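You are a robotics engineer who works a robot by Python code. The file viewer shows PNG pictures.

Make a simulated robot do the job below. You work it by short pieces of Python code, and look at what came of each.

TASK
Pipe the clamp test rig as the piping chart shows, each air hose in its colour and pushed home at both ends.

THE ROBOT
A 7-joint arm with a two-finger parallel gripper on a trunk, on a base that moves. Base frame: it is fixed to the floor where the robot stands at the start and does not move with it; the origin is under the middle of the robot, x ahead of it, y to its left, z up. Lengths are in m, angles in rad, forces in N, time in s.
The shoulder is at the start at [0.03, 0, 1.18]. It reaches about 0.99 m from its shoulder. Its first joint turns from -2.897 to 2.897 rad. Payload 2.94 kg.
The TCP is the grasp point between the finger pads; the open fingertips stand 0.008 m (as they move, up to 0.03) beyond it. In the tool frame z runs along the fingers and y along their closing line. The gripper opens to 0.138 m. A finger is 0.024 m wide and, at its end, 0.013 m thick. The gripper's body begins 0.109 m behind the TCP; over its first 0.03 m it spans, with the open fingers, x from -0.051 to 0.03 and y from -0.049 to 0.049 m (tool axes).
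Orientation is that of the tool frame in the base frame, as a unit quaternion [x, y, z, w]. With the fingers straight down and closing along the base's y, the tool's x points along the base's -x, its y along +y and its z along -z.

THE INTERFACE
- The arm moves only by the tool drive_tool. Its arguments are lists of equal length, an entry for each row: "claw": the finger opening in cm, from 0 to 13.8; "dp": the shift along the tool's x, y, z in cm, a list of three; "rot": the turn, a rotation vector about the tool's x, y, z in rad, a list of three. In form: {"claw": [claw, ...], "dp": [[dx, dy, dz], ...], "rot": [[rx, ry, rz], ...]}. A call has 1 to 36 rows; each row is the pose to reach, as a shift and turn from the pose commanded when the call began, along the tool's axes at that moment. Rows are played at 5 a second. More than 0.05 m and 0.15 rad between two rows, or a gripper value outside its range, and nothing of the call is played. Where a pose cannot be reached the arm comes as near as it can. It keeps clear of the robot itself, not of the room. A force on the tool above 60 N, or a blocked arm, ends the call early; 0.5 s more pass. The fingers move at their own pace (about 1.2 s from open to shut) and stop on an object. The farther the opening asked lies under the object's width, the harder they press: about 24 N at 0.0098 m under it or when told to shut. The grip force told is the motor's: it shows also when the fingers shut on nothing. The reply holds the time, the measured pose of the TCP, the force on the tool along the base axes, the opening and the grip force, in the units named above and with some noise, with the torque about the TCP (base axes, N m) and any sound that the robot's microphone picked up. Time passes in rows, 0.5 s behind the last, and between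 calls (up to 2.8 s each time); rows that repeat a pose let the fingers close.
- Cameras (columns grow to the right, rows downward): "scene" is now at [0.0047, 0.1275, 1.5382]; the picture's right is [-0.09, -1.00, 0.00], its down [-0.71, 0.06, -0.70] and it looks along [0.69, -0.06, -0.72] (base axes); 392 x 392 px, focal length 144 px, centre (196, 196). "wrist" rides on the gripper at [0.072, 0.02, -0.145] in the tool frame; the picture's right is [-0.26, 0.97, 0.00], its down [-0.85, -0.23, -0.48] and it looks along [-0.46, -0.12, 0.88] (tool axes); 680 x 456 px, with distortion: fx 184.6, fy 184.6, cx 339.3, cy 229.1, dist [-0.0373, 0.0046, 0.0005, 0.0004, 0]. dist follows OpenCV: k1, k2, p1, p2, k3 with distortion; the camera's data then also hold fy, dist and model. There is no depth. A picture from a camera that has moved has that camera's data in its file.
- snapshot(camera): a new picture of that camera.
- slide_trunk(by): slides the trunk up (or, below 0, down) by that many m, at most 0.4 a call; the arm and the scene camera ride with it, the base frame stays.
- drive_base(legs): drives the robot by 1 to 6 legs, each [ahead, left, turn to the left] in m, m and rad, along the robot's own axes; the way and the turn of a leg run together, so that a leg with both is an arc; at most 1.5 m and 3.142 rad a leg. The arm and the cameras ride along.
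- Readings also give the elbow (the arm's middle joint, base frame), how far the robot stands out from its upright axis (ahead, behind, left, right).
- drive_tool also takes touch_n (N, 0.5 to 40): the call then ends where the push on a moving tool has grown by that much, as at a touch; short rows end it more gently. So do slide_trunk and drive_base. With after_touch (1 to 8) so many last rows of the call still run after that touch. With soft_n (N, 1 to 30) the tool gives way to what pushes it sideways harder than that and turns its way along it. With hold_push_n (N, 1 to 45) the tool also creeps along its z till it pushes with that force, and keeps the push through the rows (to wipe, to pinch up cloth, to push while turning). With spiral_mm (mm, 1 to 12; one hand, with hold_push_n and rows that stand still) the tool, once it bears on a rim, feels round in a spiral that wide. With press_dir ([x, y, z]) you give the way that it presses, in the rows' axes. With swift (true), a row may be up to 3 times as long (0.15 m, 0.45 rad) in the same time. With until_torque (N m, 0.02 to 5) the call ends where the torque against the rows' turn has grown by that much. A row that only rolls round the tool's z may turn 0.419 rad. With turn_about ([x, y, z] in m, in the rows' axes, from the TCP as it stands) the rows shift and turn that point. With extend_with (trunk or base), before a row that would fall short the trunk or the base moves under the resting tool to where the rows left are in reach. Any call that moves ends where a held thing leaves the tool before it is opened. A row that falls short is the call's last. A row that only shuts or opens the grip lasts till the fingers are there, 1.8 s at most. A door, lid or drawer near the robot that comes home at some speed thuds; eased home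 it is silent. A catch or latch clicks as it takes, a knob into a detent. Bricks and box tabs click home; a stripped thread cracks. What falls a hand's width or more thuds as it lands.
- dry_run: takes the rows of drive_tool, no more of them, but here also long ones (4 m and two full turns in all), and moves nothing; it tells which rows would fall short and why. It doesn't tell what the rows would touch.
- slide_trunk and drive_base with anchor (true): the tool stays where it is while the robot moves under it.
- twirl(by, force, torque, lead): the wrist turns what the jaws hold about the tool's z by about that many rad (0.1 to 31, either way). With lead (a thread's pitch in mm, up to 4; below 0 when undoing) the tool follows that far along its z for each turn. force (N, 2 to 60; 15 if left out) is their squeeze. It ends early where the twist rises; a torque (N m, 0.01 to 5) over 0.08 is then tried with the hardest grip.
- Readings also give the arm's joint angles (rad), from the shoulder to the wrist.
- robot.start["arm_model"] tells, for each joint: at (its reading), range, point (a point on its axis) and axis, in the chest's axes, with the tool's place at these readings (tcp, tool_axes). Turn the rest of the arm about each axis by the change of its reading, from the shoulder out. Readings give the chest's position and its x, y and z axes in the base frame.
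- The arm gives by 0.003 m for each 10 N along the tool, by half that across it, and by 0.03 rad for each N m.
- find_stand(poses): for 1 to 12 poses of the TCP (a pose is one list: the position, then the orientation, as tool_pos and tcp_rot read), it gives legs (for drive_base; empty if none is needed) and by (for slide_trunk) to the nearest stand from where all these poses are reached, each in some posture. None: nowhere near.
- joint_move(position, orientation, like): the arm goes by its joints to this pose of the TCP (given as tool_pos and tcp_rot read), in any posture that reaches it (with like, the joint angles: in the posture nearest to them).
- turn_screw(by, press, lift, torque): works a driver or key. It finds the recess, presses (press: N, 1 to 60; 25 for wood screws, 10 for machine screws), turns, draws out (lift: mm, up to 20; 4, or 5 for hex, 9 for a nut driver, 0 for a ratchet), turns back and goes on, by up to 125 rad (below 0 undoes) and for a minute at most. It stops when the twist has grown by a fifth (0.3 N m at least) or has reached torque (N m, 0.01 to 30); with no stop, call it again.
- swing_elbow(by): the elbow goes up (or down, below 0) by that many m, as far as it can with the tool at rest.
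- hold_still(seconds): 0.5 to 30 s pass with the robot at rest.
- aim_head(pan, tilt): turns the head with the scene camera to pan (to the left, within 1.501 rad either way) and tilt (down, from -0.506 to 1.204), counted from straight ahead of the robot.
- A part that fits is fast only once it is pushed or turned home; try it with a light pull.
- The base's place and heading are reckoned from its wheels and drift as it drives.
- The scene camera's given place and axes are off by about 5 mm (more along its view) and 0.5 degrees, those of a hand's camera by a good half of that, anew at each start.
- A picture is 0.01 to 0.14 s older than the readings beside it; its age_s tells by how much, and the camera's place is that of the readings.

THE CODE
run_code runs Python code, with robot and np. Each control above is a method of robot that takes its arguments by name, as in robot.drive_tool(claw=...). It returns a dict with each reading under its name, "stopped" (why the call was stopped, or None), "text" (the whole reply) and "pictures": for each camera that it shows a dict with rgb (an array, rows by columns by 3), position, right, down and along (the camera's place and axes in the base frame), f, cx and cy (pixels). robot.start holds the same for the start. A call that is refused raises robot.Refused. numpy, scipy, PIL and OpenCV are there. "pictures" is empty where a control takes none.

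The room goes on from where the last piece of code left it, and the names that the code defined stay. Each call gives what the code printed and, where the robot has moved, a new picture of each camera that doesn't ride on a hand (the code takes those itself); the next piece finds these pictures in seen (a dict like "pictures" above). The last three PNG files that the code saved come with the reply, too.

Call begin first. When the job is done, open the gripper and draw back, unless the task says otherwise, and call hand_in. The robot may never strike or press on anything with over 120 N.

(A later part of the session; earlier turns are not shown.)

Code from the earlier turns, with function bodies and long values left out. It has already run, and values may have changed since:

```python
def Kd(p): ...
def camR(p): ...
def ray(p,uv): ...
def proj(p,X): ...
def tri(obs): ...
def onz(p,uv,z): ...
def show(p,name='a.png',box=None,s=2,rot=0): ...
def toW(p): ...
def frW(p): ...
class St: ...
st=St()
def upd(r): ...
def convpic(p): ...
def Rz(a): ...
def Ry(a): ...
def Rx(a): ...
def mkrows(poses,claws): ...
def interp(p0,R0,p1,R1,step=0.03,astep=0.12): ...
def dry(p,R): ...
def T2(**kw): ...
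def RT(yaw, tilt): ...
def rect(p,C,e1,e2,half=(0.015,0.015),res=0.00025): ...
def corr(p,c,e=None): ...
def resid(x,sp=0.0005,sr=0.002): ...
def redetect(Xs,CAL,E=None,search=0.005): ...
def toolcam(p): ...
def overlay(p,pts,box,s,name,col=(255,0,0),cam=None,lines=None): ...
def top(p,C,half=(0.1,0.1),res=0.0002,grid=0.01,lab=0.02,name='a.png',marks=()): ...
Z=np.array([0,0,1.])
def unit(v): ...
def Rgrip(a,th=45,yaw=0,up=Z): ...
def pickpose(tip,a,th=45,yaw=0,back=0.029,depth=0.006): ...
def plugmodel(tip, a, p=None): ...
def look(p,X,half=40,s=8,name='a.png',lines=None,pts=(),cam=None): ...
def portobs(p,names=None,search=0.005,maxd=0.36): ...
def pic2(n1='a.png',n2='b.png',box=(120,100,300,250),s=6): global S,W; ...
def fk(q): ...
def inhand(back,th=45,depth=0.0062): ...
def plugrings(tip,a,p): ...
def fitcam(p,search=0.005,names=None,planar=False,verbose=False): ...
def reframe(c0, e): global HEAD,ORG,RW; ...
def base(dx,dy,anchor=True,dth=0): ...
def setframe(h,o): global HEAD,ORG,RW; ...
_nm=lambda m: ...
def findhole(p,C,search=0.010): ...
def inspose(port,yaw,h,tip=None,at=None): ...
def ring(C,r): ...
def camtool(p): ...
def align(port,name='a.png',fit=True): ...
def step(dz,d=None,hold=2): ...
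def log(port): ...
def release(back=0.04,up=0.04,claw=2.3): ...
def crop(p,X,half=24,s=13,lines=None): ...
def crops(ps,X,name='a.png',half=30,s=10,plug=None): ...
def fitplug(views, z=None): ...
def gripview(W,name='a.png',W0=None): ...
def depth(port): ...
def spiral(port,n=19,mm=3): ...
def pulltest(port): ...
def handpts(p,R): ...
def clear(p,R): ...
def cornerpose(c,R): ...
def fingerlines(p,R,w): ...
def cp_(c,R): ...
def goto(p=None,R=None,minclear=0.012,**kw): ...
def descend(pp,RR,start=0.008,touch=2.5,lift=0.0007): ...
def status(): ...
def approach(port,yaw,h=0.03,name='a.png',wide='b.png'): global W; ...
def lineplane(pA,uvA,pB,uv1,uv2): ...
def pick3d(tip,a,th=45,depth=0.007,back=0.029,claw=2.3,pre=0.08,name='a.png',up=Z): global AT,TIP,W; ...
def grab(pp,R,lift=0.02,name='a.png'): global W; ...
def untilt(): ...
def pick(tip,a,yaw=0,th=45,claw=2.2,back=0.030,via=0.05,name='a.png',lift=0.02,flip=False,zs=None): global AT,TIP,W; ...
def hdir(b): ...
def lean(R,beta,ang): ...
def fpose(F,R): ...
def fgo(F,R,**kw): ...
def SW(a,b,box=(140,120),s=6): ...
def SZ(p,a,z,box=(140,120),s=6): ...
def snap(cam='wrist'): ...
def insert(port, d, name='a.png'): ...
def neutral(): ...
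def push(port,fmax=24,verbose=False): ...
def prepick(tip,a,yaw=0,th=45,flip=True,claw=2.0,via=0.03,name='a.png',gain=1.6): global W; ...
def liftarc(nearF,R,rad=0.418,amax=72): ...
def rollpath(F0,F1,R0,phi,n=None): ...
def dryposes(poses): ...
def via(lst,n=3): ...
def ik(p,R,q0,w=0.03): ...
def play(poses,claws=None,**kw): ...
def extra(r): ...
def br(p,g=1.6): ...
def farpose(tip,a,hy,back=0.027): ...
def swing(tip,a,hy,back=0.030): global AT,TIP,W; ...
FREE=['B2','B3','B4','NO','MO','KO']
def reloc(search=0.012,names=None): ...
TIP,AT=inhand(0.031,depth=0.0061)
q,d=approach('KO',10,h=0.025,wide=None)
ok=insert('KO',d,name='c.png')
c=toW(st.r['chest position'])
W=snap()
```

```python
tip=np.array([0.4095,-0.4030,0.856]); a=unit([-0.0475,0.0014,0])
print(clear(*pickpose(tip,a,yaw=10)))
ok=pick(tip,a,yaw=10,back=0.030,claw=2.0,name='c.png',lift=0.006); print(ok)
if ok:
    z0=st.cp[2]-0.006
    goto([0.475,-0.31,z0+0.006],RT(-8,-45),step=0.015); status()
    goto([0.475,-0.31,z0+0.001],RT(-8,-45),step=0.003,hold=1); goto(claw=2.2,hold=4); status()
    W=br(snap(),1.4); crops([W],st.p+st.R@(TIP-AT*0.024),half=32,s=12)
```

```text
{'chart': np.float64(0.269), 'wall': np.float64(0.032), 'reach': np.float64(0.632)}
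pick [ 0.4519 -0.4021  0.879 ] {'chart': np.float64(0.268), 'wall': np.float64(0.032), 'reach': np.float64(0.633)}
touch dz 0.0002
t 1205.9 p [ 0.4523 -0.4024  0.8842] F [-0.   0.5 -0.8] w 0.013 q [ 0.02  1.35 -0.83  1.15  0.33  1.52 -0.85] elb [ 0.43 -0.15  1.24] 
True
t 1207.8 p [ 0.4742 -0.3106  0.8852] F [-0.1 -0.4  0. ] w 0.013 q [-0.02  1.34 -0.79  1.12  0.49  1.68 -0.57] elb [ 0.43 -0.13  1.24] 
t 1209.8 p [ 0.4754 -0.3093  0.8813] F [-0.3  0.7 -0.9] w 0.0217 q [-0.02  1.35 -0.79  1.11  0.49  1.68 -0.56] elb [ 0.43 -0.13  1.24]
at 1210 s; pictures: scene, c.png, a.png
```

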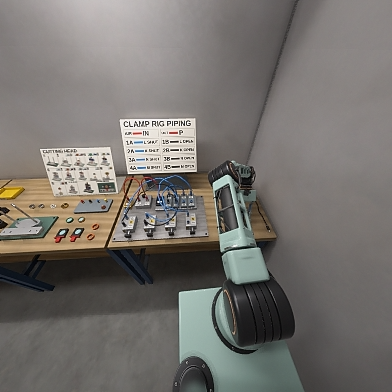

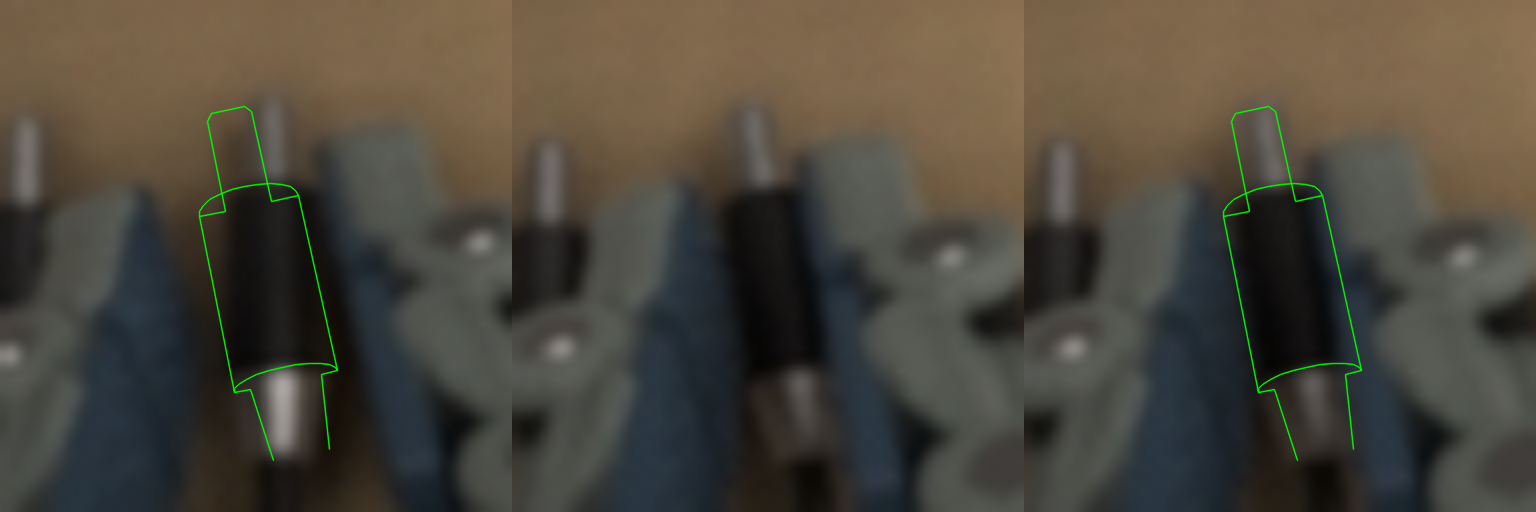

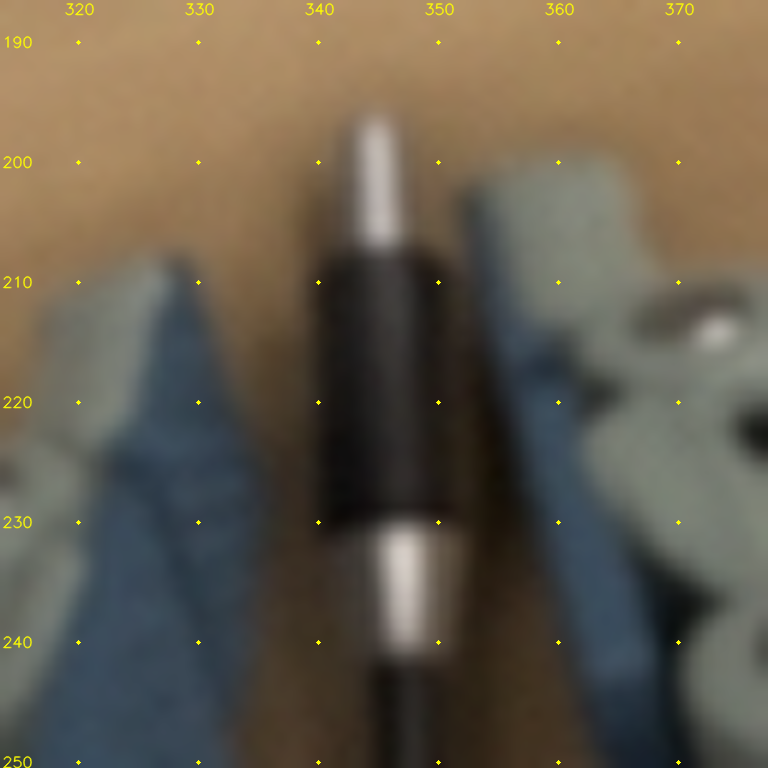

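```python
tip,a=fitplug([(W,(344.7,195.8),(347.0,241.5))],z=0.856)
ok=pick(tip,a,yaw=0,back=0.0305,claw=2.2,via=0.01,name='c.png'); print(ok)
if ok:
    fgo([0.495,-0.29,0.96],RT(-2,-32))
    fgo([0.51,-0.23,1.02],RT(20,8))
    fgo([0.55,-0.15,1.03],RT(50,40))
    fgo([0.605,-0.06,1.00],RT(72,45),hold=3)
    p=reloc(0.006)
    W=snap(); gripview(br(W,2.0)); show(W,'b.png')
```

```text
len 0.04918564205138256
tip [ 0.4322 -0.2991  0.856 ] a [-0.9569  0.2905  0.    ] pitch -0.0 yaw 163.1
pick [ 0.4734 -0.3116  0.879 ] {'chart': np.float64(0.254), 'wall': np.float64(0.047), 'reach': np.float64(0.645)}
touch dz -0.0001
t 1216.0 p [ 0.4728 -0.313   0.8988] F [ 0.9 -0.2  0.7] w 0.0132 q [ 0.03  1.32 -0.78  1.1   0.52  1.74 -0.48] elb [ 0.43 -0.15  1.25] 
True
t 1217.6 p [ 0.4852 -0.2889  0.9818] F [-0.1 -0.  -0.5] w 0.0132 q [-0.2   1.01 -0.86  1.42  0.43  1.51 -0.67] elb [ 0.39 -0.08  1.36] 
t 1219.4 p [ 0.4885 -0.2366  1.0308] F [-0.9  0.7 -0.3] w 0.0132 q [-0.39  0.37 -0.84  2.08  0.54  0.77 -1.14] elb [ 0.23 -0.08  1.51] 
t 1221.4 p [ 0.5352 -0.1674  1.0278] F [ 0.6 -0.4 -0.8] w 0.0132 q [ 0.08  0.43 -0.48  2.14  1.24  0.95 -2.33] elb [ 0.25 -0.15  1.5 ] 
t 1223.4 p [ 0.5984 -0.0826  0.9967] F [ 0.1  0.4 -0.8] w 0.0132 q [ 0.07  0.68 -0.32  1.83  1.19  1.11 -2.4 ] elb [ 0.33 -0.14  1.44] 
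fitcam 3 [-0.9  0.3 -0.9 -1.   0.3 -4.2] rms 0.08
['B3', 'B4', 'NO']
at 1223 s; pictures: scene, c.png, a.png, b.png
```

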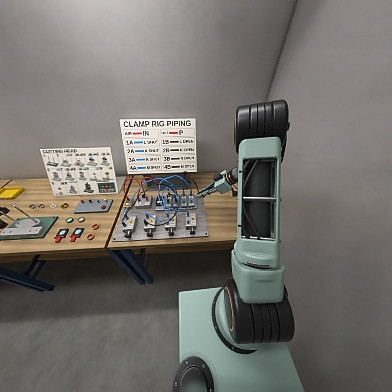

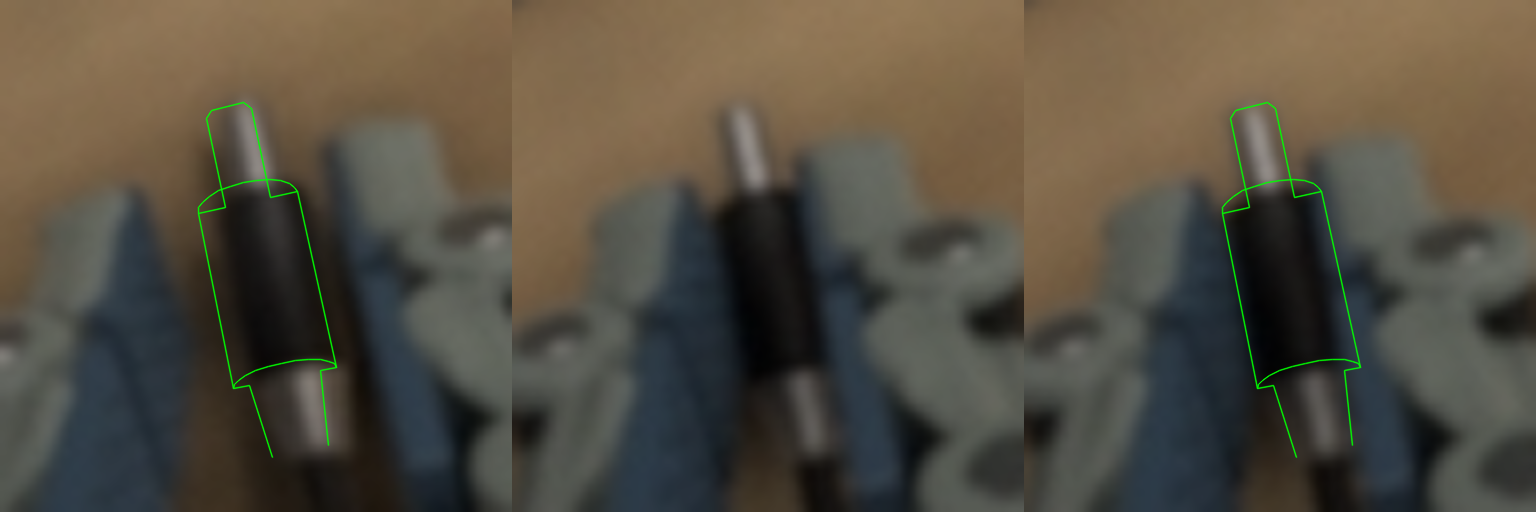

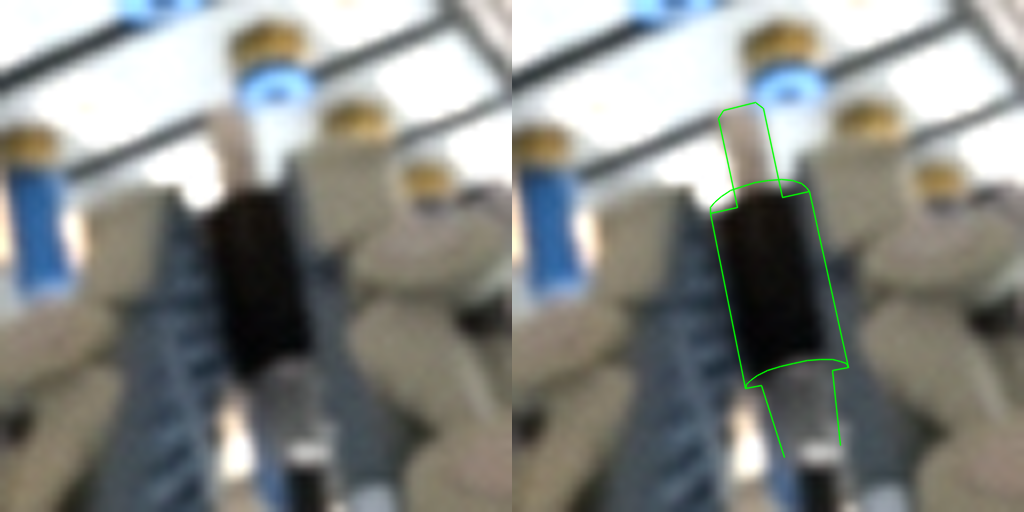

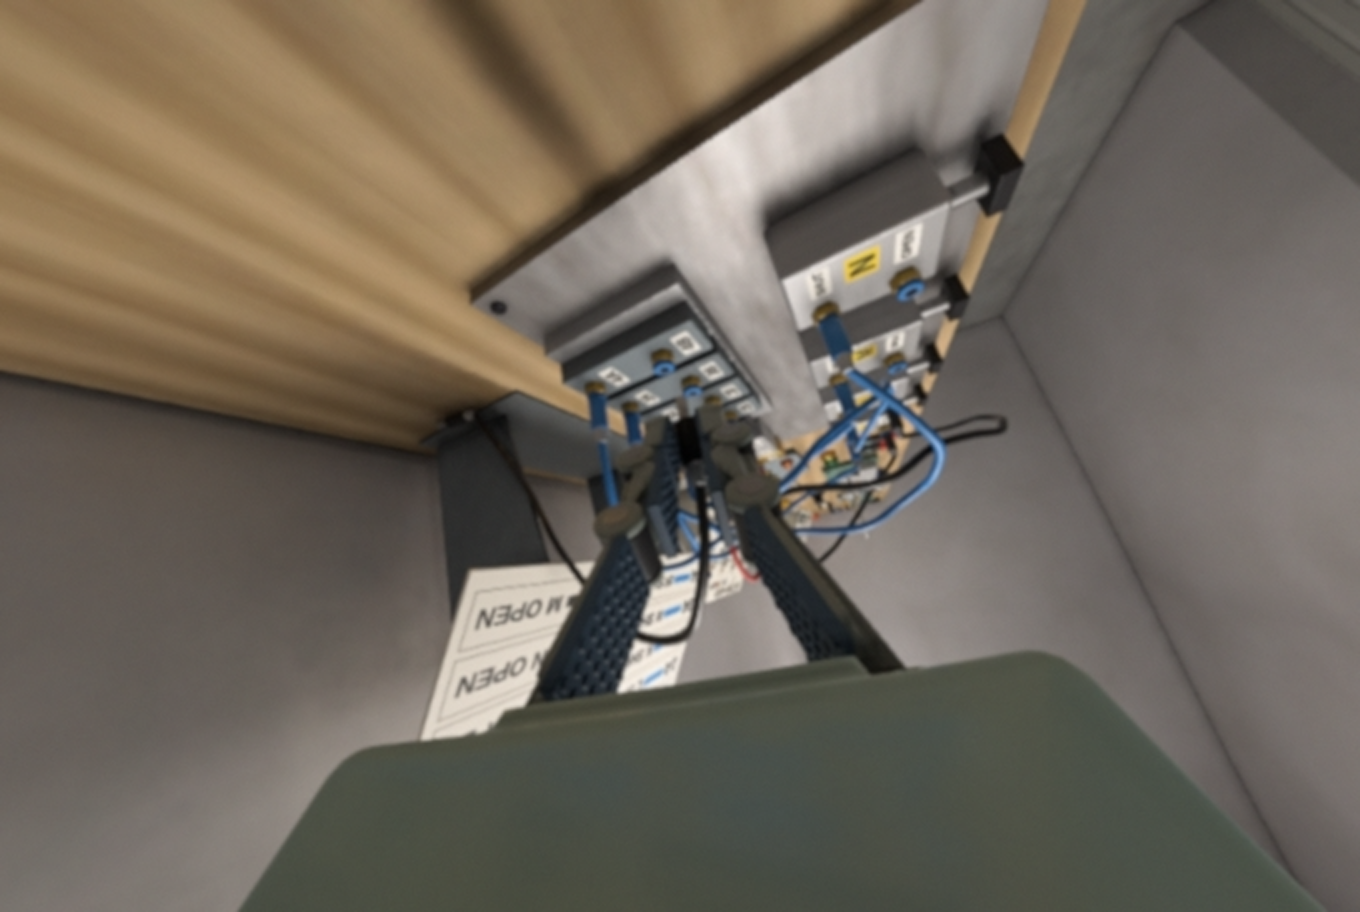

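```python
S=snap('scene'); show(S,'b.png',box=(150,150,260,230),s=10); show(br(W,1.8),'a.png',box=(190,170,330,310),s=6)
print(onz(W,(235,208),0.865),onz(W,(222,211),0.865))
```

```text
[ 0.8381 -0.024   0.865 ] [ 0.8627 -0.0345  0.865 ]
at 1223 s; pictures: b.png, a.png
```

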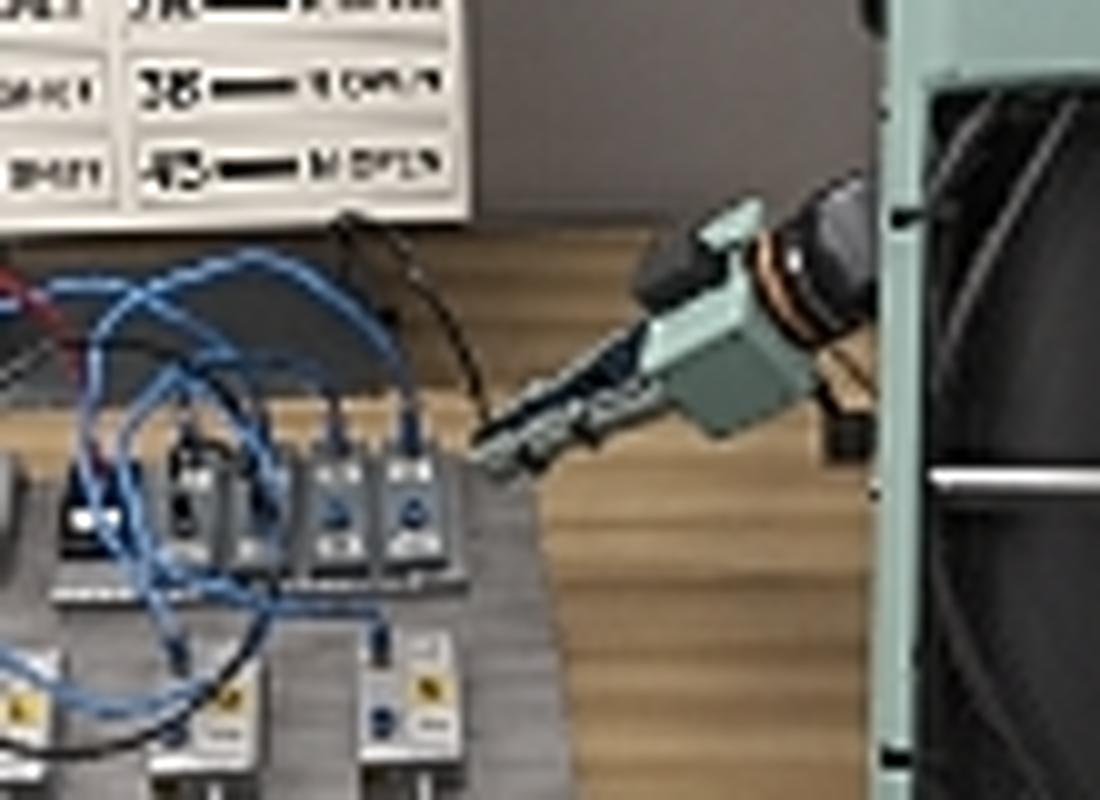

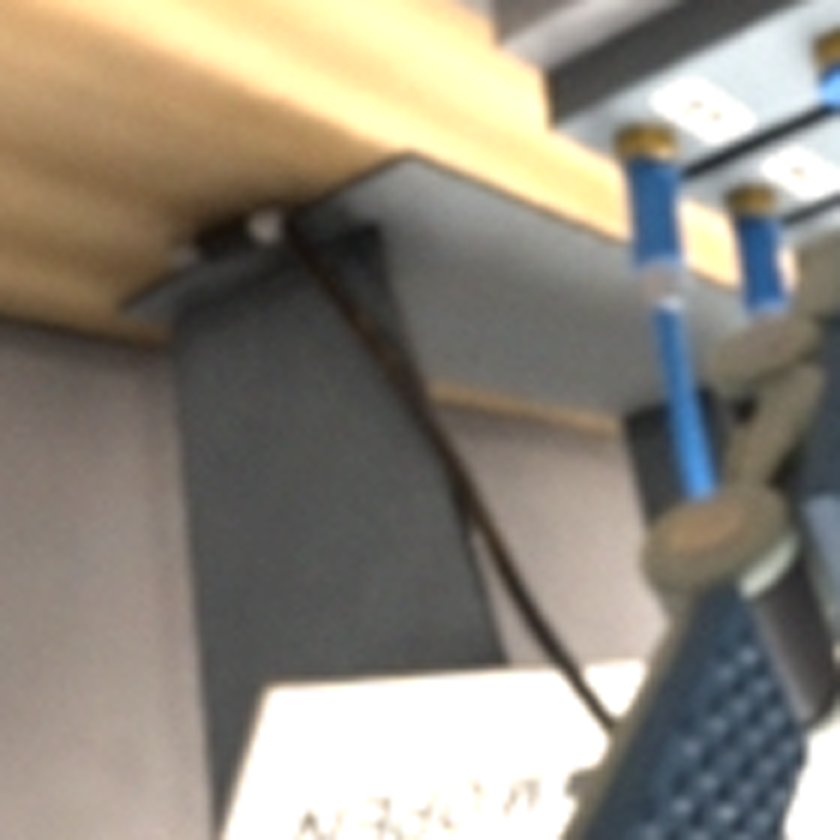

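```python
base(-0.13,0,anchor=False)
fgo([0.50,-0.12,1.01],RT(35,45))
fgo([0.52,-0.13,1.01],RT(0,45),hold=8)
pic2()
```

```text
[] chest [-0.0846 -0.1143  1.1831]
t 1225.0 p [ 0.4694 -0.081   0.9966] F [-0.5 -0.  -0.3] w 0.0132 q [ 0.07  0.69 -0.32  1.83  1.19  1.11 -2.4 ] elb [ 0.19 -0.14  1.44] 
t 1226.7 p [ 0.4803 -0.1321  1.0052] F [ 0.3 -0.2 -0.3] w 0.0132 q [ 0.06  0.5  -0.32  2.15  1.66  0.74 -2.36] elb [ 0.15 -0.14  1.48] 
t 1229.5 p [ 0.4959 -0.129   1.0051] F [ 0.5 -0.6 -0.7] w 0.0132 q [-0.41  0.47 -0.51  2.28  2.64  0.4  -2.55] elb [ 0.13 -0.05  1.49]
at 1230 s; pictures: scene, a.png, b.png
```

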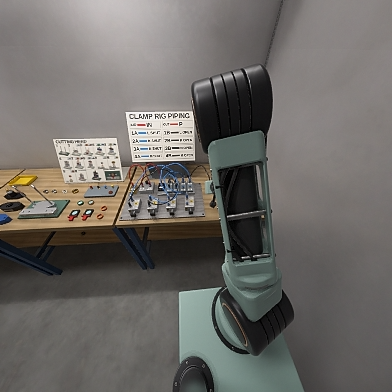

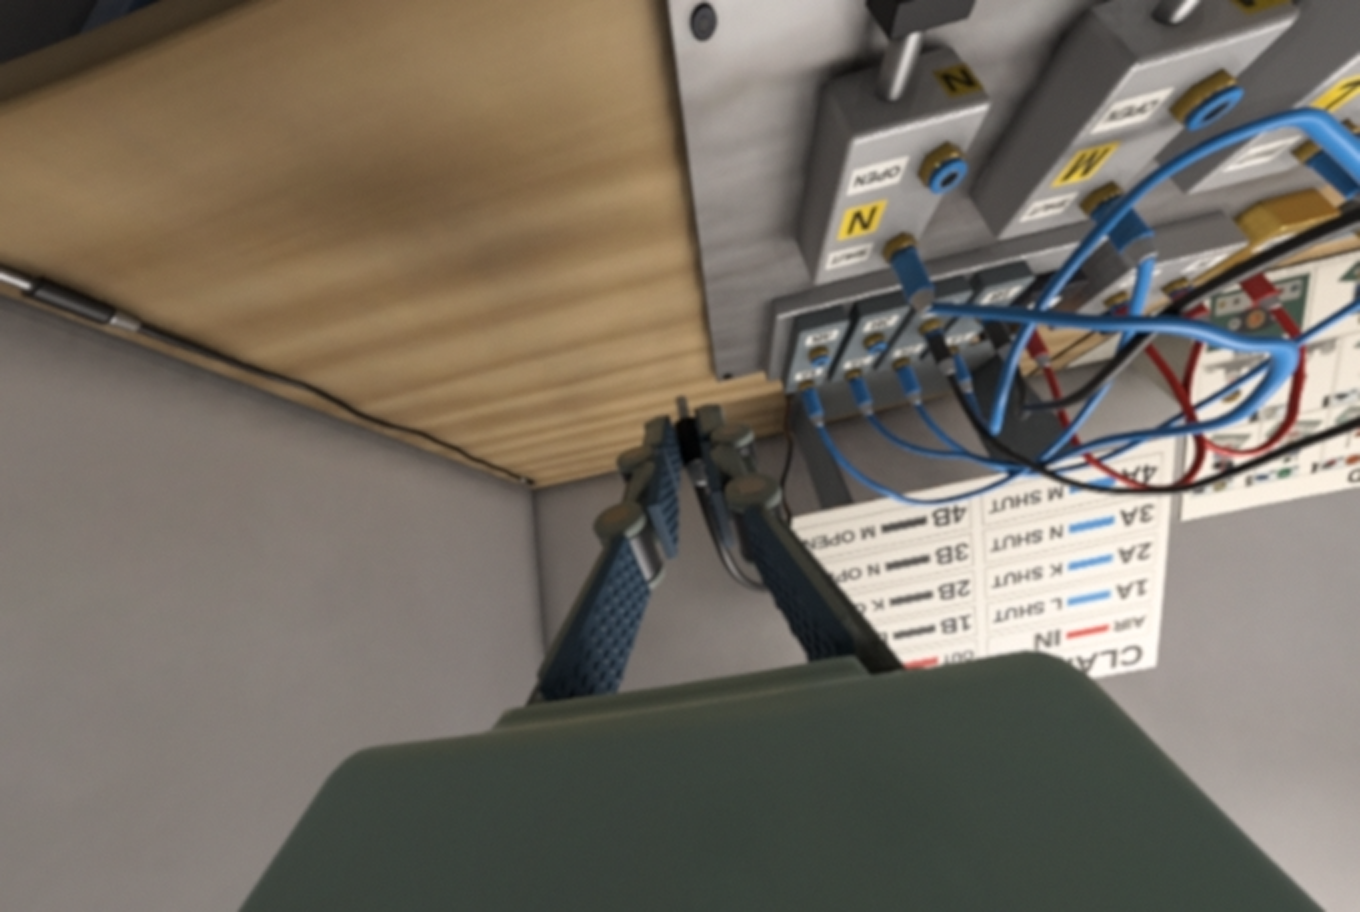

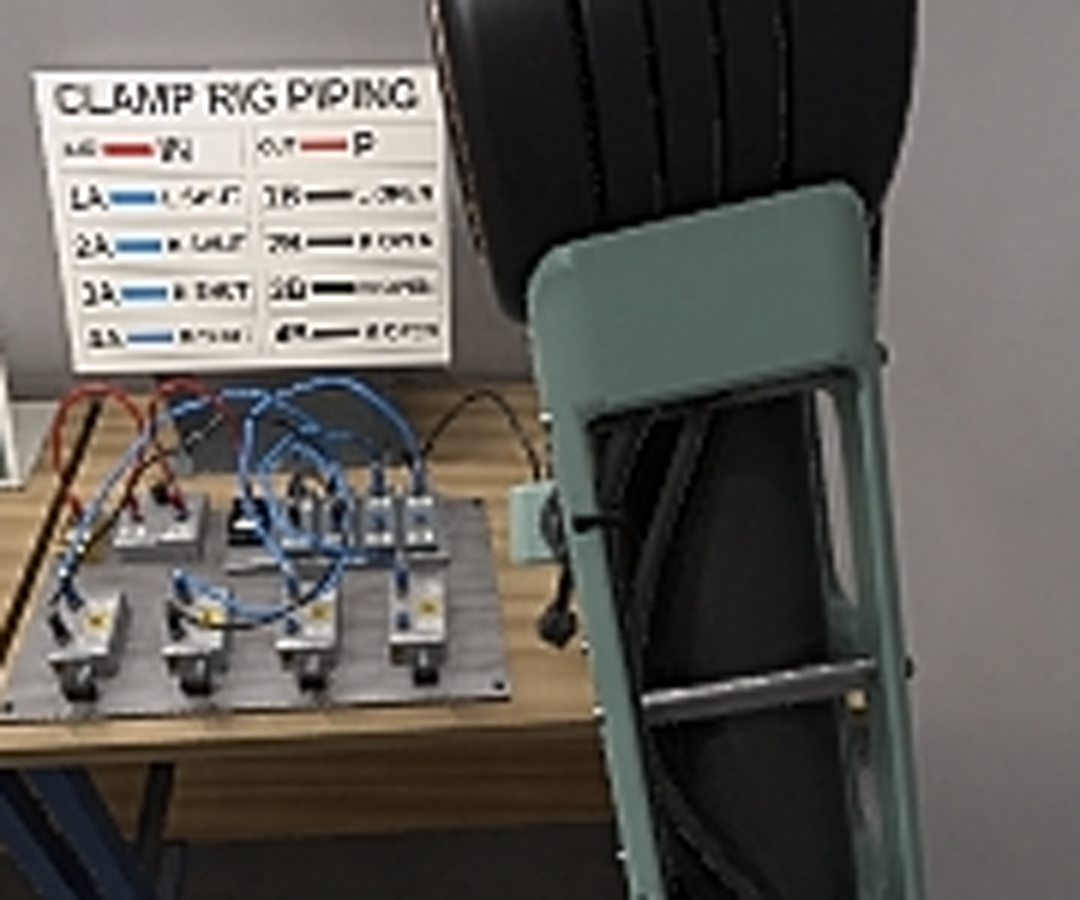

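```python
way=[([0.52,-0.13,1.05],lean(RT(20,40),-75,15)),([0.53,-0.12,1.10],lean(RT(25,45),-75,38))]
print(dryposes(via(way)))
for F,R in way: fgo(F,R)
goto(hold=8)
pic2()
```

```text
every row is in reach
t 1231.2 p [ 0.4985 -0.1381  1.0465] F [ 0.1  0.2 -1. ] w 0.0132 q [ 0.15  0.44 -0.21  2.04  1.38  0.7  -1.7 ] elb [ 0.12 -0.15  1.5 ] 
t 1233.1 p [ 0.5069 -0.1266  1.0938] F [-0.5 -0.7  0.4] w 0.0132 q [ 0.32  0.55 -0.16  1.91  1.44  1.13 -1.6 ] elb [ 0.15 -0.19  1.47]
at 1235 s; pictures: scene, a.png, b.png
```

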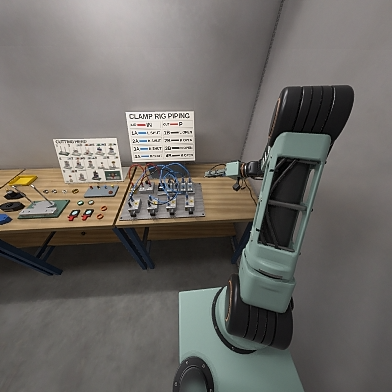

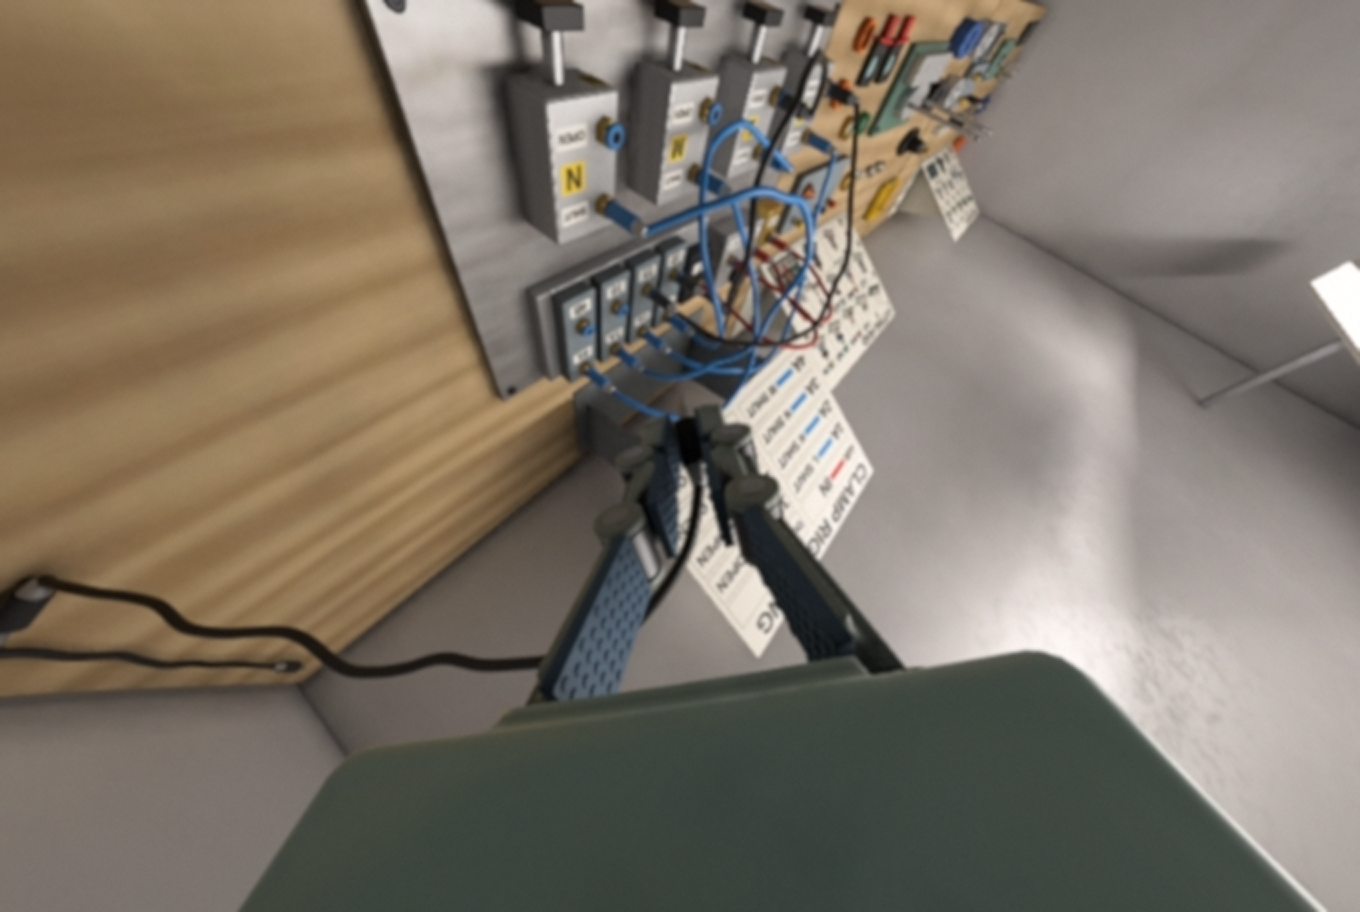

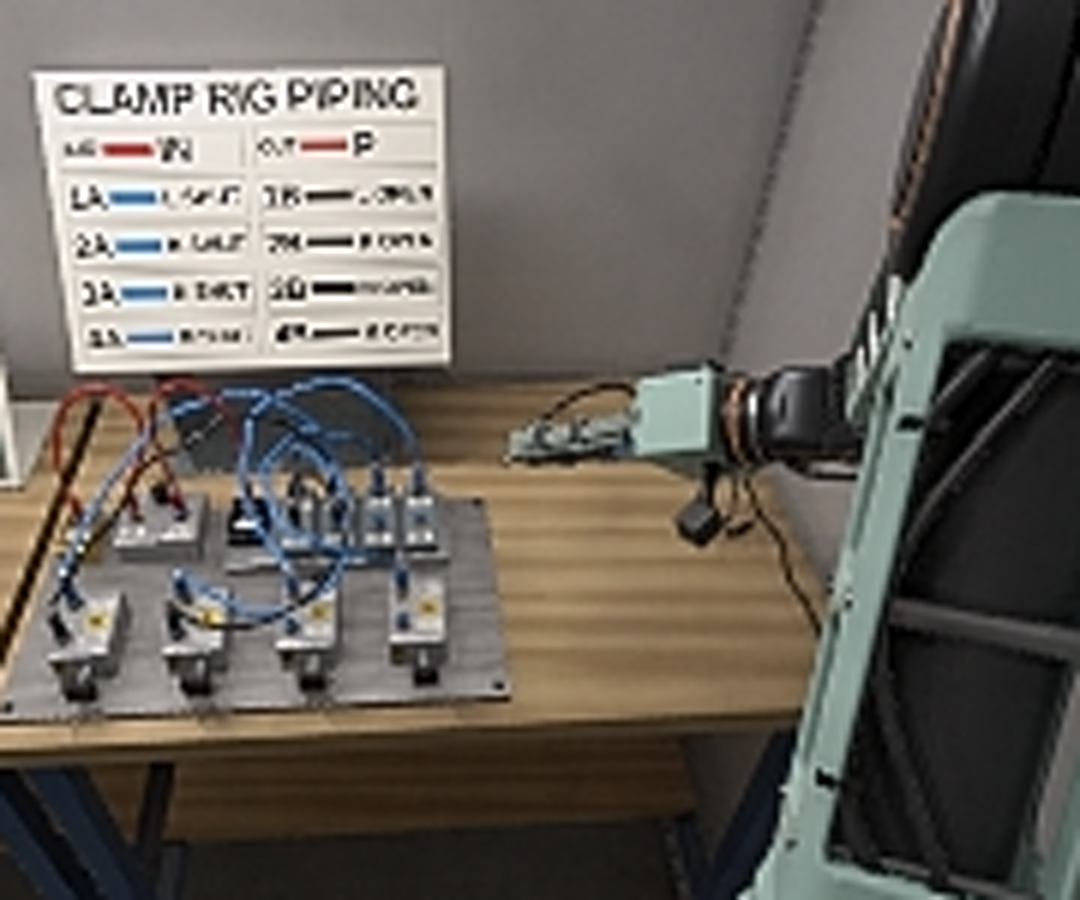

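```python
base(0.11,0,anchor=True)
way=[([0.56,-0.07,1.05],lean(RT(55,45),-75,30)),([0.60,-0.035,1.01],lean(RT(82,45),-75,18))]
print(dryposes(via(way)))
for F,R in way: fgo(F,R,step=0.015)
goto(hold=4)
pic2()
```

```text
[] chest [ 0.0235 -0.1154  1.1818]
t 1240.7 p [ 0.5072 -0.126   1.0926] F [-0.  -0.6 -1.1] w 0.0132 q [ 0.4   0.37 -0.2   2.24  1.4   1.18 -1.79] elb [ 0.2  -0.18  1.51] 
every row is in reach
t 1243.1 p [ 0.5455 -0.0849  1.0414] F [-0.9 -0.3 -1. ] w 0.0132 q [ 0.4   0.7  -0.09  1.96  1.33  1.32 -2.21] elb [ 0.29 -0.22  1.44] 
t 1244.6 p [ 0.5952 -0.0564  0.9993] F [-1.2  0.8  0.5] w 0.0132 q [ 0.3   0.92 -0.05  1.52  1.08  1.39 -2.33] elb [ 0.35 -0.21  1.37]
at 1246 s; pictures: scene, a.png, b.png
```

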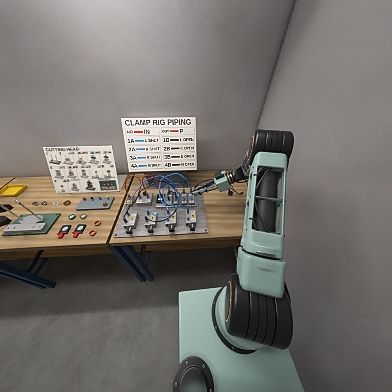

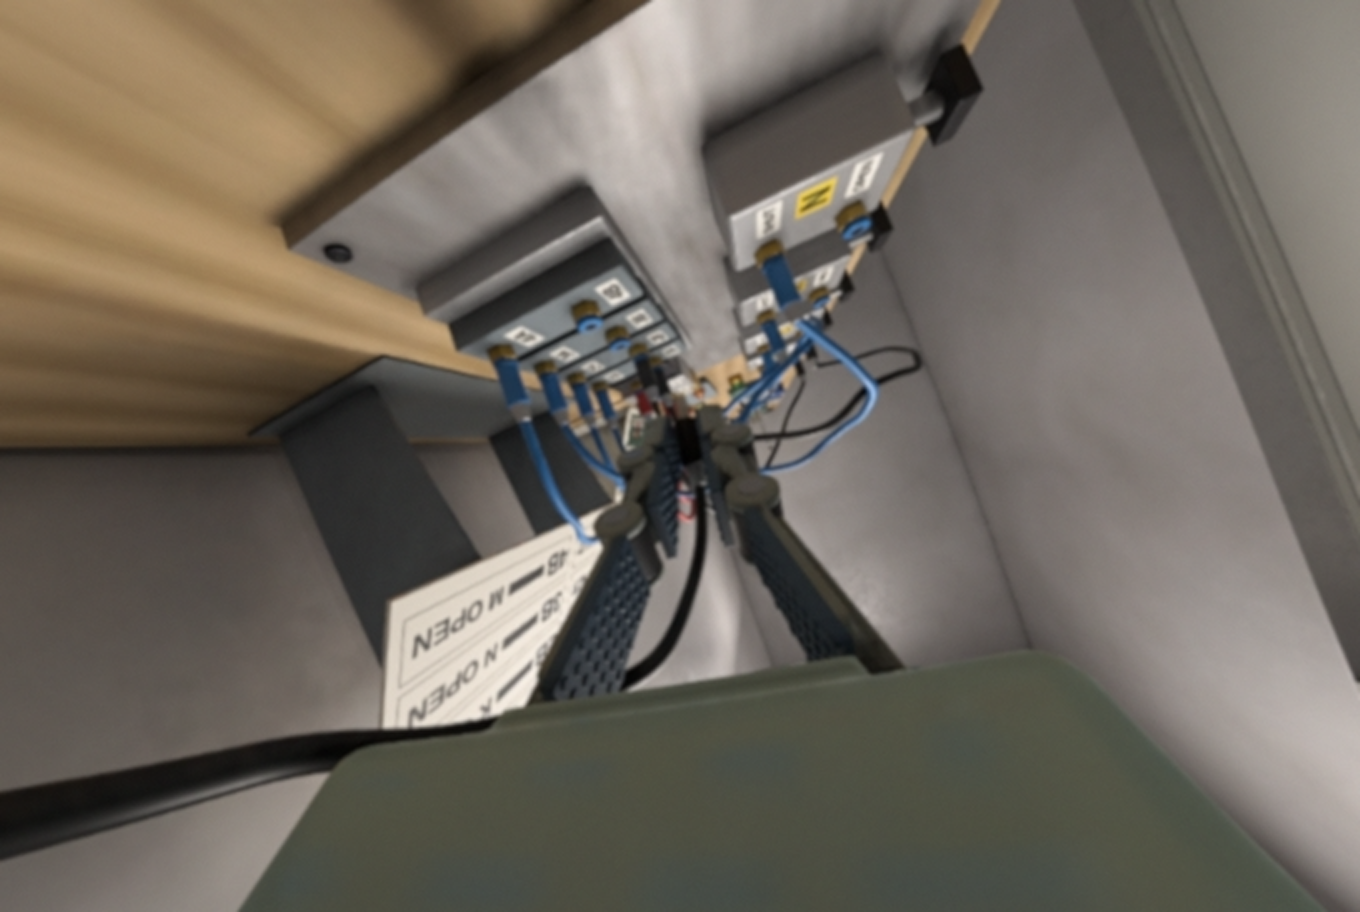

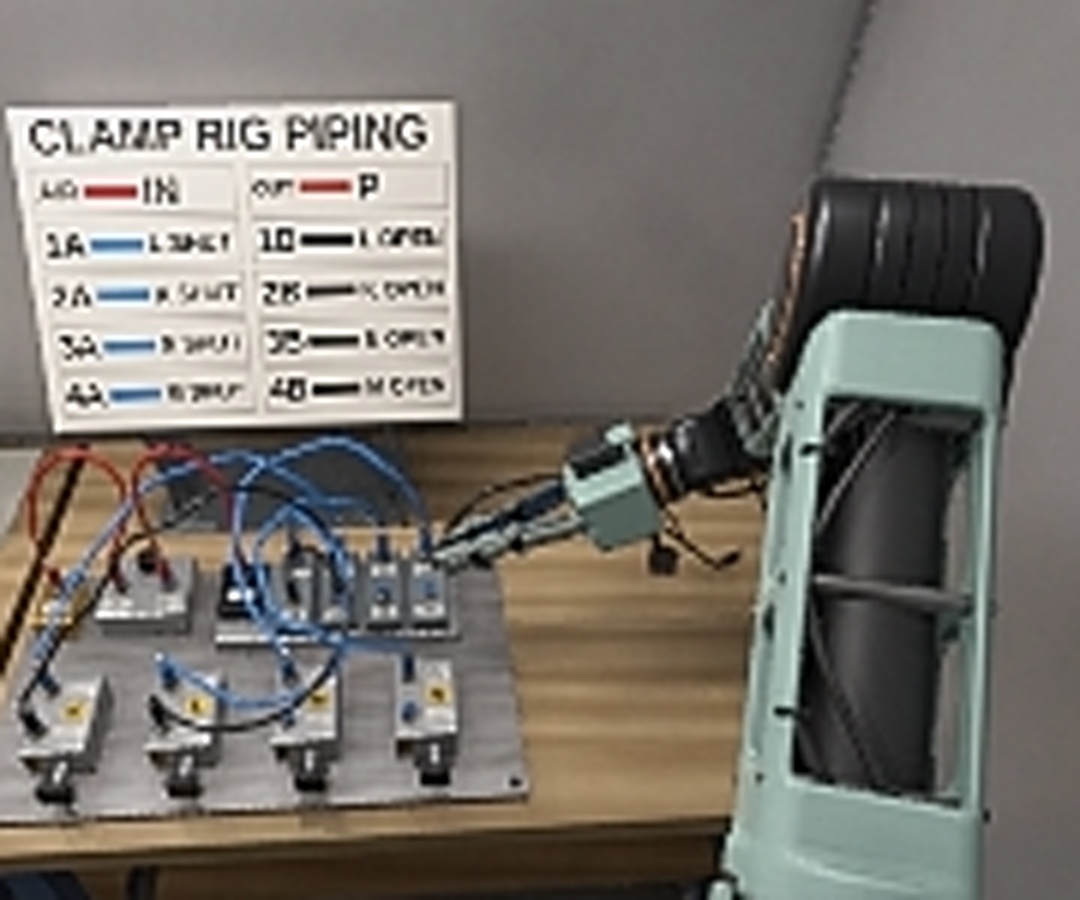

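```python
fgo([0.62,-0.005,0.985],RT(82,45),step=0.012,hold=3)
p=reloc(0.010); p=reloc(0.004)
q,d=approach('B3',82,h=0.014,wide=None)
S=snap('scene'); show(S,'b.png',box=(120,100,300,250),s=6)
```

```text
t 1247.1 p [ 0.6165 -0.0295  0.98  ] F [ 0.1 -0.3 -0.8] w 0.0132 q [ 0.11  0.82 -0.13  1.58  1.03  1.11 -2.28] elb [ 0.34 -0.15  1.4 ] 
fitcam 3 [-1.3 -2.7 -0.8 -0.7 -0.  -2.3] rms 0.04
['B3', 'B4', 'NO']
fitcam 3 [ 0.  -0.2 -0.6 -0.6 -0.1 -0.3] rms 0.04
['B3', 'B4', 'NO']
t 1248.6 p [0.6269 0.0002 0.966 ] F [0.1 0.9 0.1] w 0.0132 q [ 0.07  0.85 -0.1   1.56  1.05  1.06 -2.26] elb [ 0.34 -0.14  1.39] 
t 1249.5 p [0.6281 0.0015 0.9576] F [-0.3 -0.1 -0.6] w 0.0132 q [ 0.07  0.87 -0.09  1.55  1.05  1.05 -2.27] elb [ 0.35 -0.14  1.39] 
fitcam 4 [ 0.7  1.5 -1.   0.5 -0.3 -0.5] rms 0.07
tip-port: cam [0.6 2.2 5.5]  read [0.6 1.3 5.2]  cmd [0.3 0.6 5.1] axis [-0.0014  0.0004 -1.    ]
at 1250 s; pictures: scene, a.png, b.png
```

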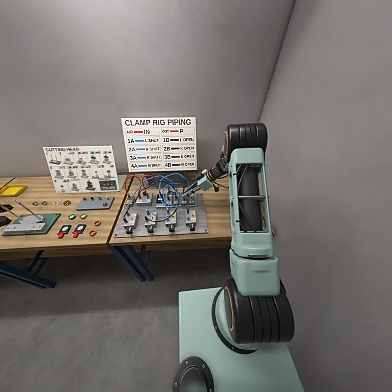

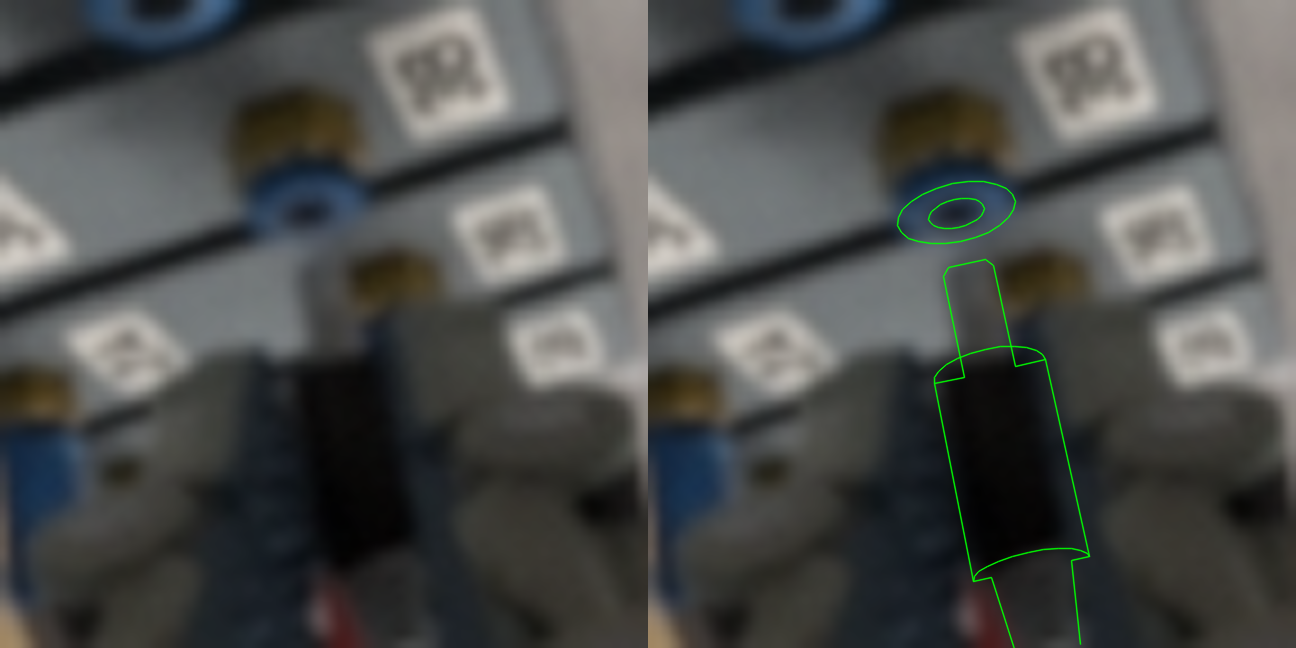

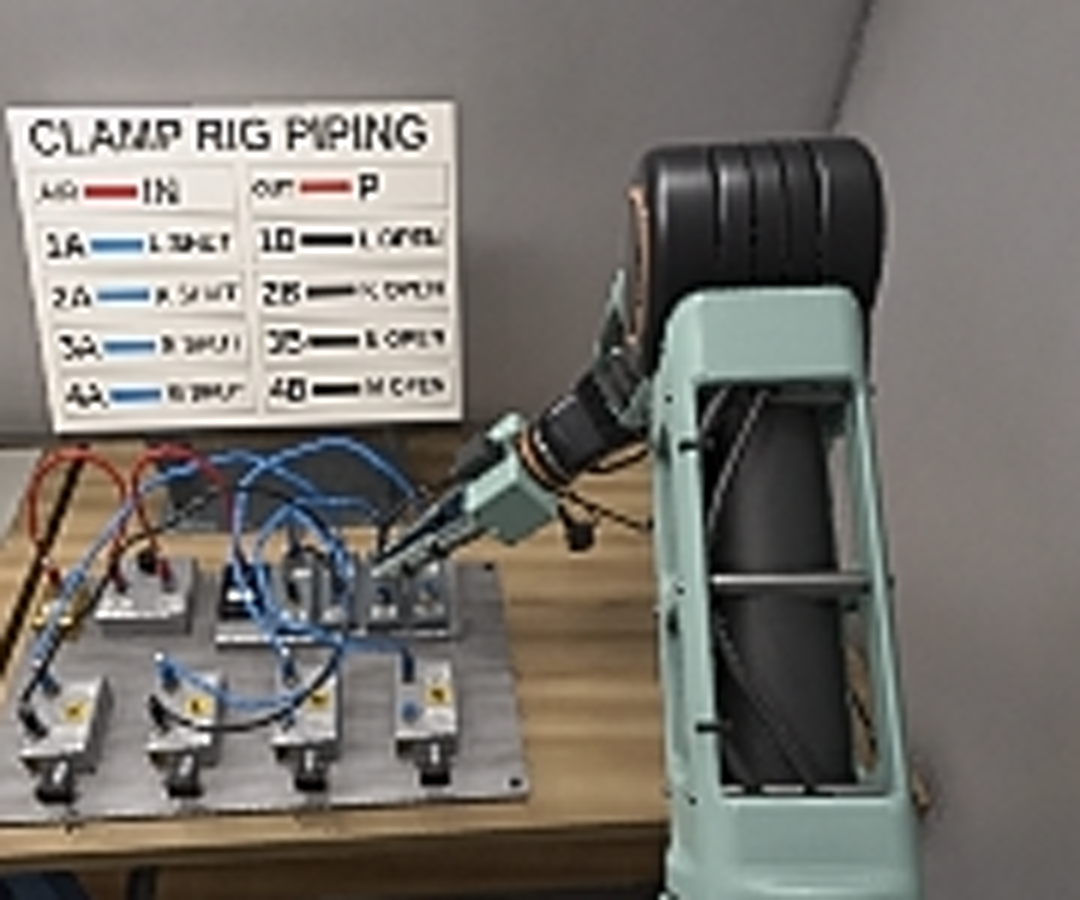

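```python
ok=insert('B3',d,name='c.png')
if ok:
    FREE.remove('B3'); PN=list(FREE)
    goto(claw=2.3,hold=2)
    h=unit(np.array([st.cR[0,2],st.cR[1,2],0]))
    goto(st.cp-h*0.025+Z*0.006,step=0.01)
    goto([0.59,-0.09,0.99],RT(72,45),step=0.015); status()
    goto([0.57,-0.14,1.06],RT(68,28)); status()
    goto([0.60,-0.20,1.10],RT(70,8),hold=3); status()
    pic2()
```

```text
try 0 0
1:-0 -1:-0 -2:1 -4:3 -5:5 -7:4 -8:5 -10:4 -11:6 -13:9 -14:9 -16:13 -17:15 -19:16 -20:14['heard: snap']
 cmd [  0.    0.  -20.5] read [  0.6  -0.1 -14. ] F [-0.7  0.7 14.2] T [ 0.22 -0.01  0.02] w 0.0132 ['heard: snap']
 cmd [  0.    0.  -10.8] read [  0.7   0.  -15.6] F [ 3.2  2.4 -5.4] T [-0.04 -0.08 -0.07] w 0.0132 []
HELD
fitcam 2 [-0.2  0.6 -0.7 -0.4 -1.7  0.6] rms 0.05
tip-port: cam [  0.1   0.6 -15.6]  read [  0.8   0.1 -15.6]  cmd [  0.   0. -13.] axis [ 0.0023 -0.0017 -1.    ]
RESULT B3 ok
t 1269.5 p [ 0.59   -0.0896  0.9917] F [-0.1  0.8 -0.5] w 0.0231 q [ 0.22  0.7  -0.14  1.77  1.09  1.05 -2.35] elb [ 0.3  -0.18  1.44] 
t 1270.5 p [ 0.5706 -0.1407  1.0582] F [ 0.2 -0.3  0. ] w 0.0231 q [ 0.04  0.49 -0.34  1.76  0.78  1.04 -1.97] elb [ 0.25 -0.14  1.48] 
t 1271.8 p [ 0.5997 -0.2006  1.0996] F [0.3 0.3 0.1] w 0.0231 q [-0.09  0.57 -0.46  1.44  0.41  1.2  -1.68] elb [ 0.28 -0.11  1.47]
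at 1272 s; pictures: scene, c.png, a.png, b.png
```

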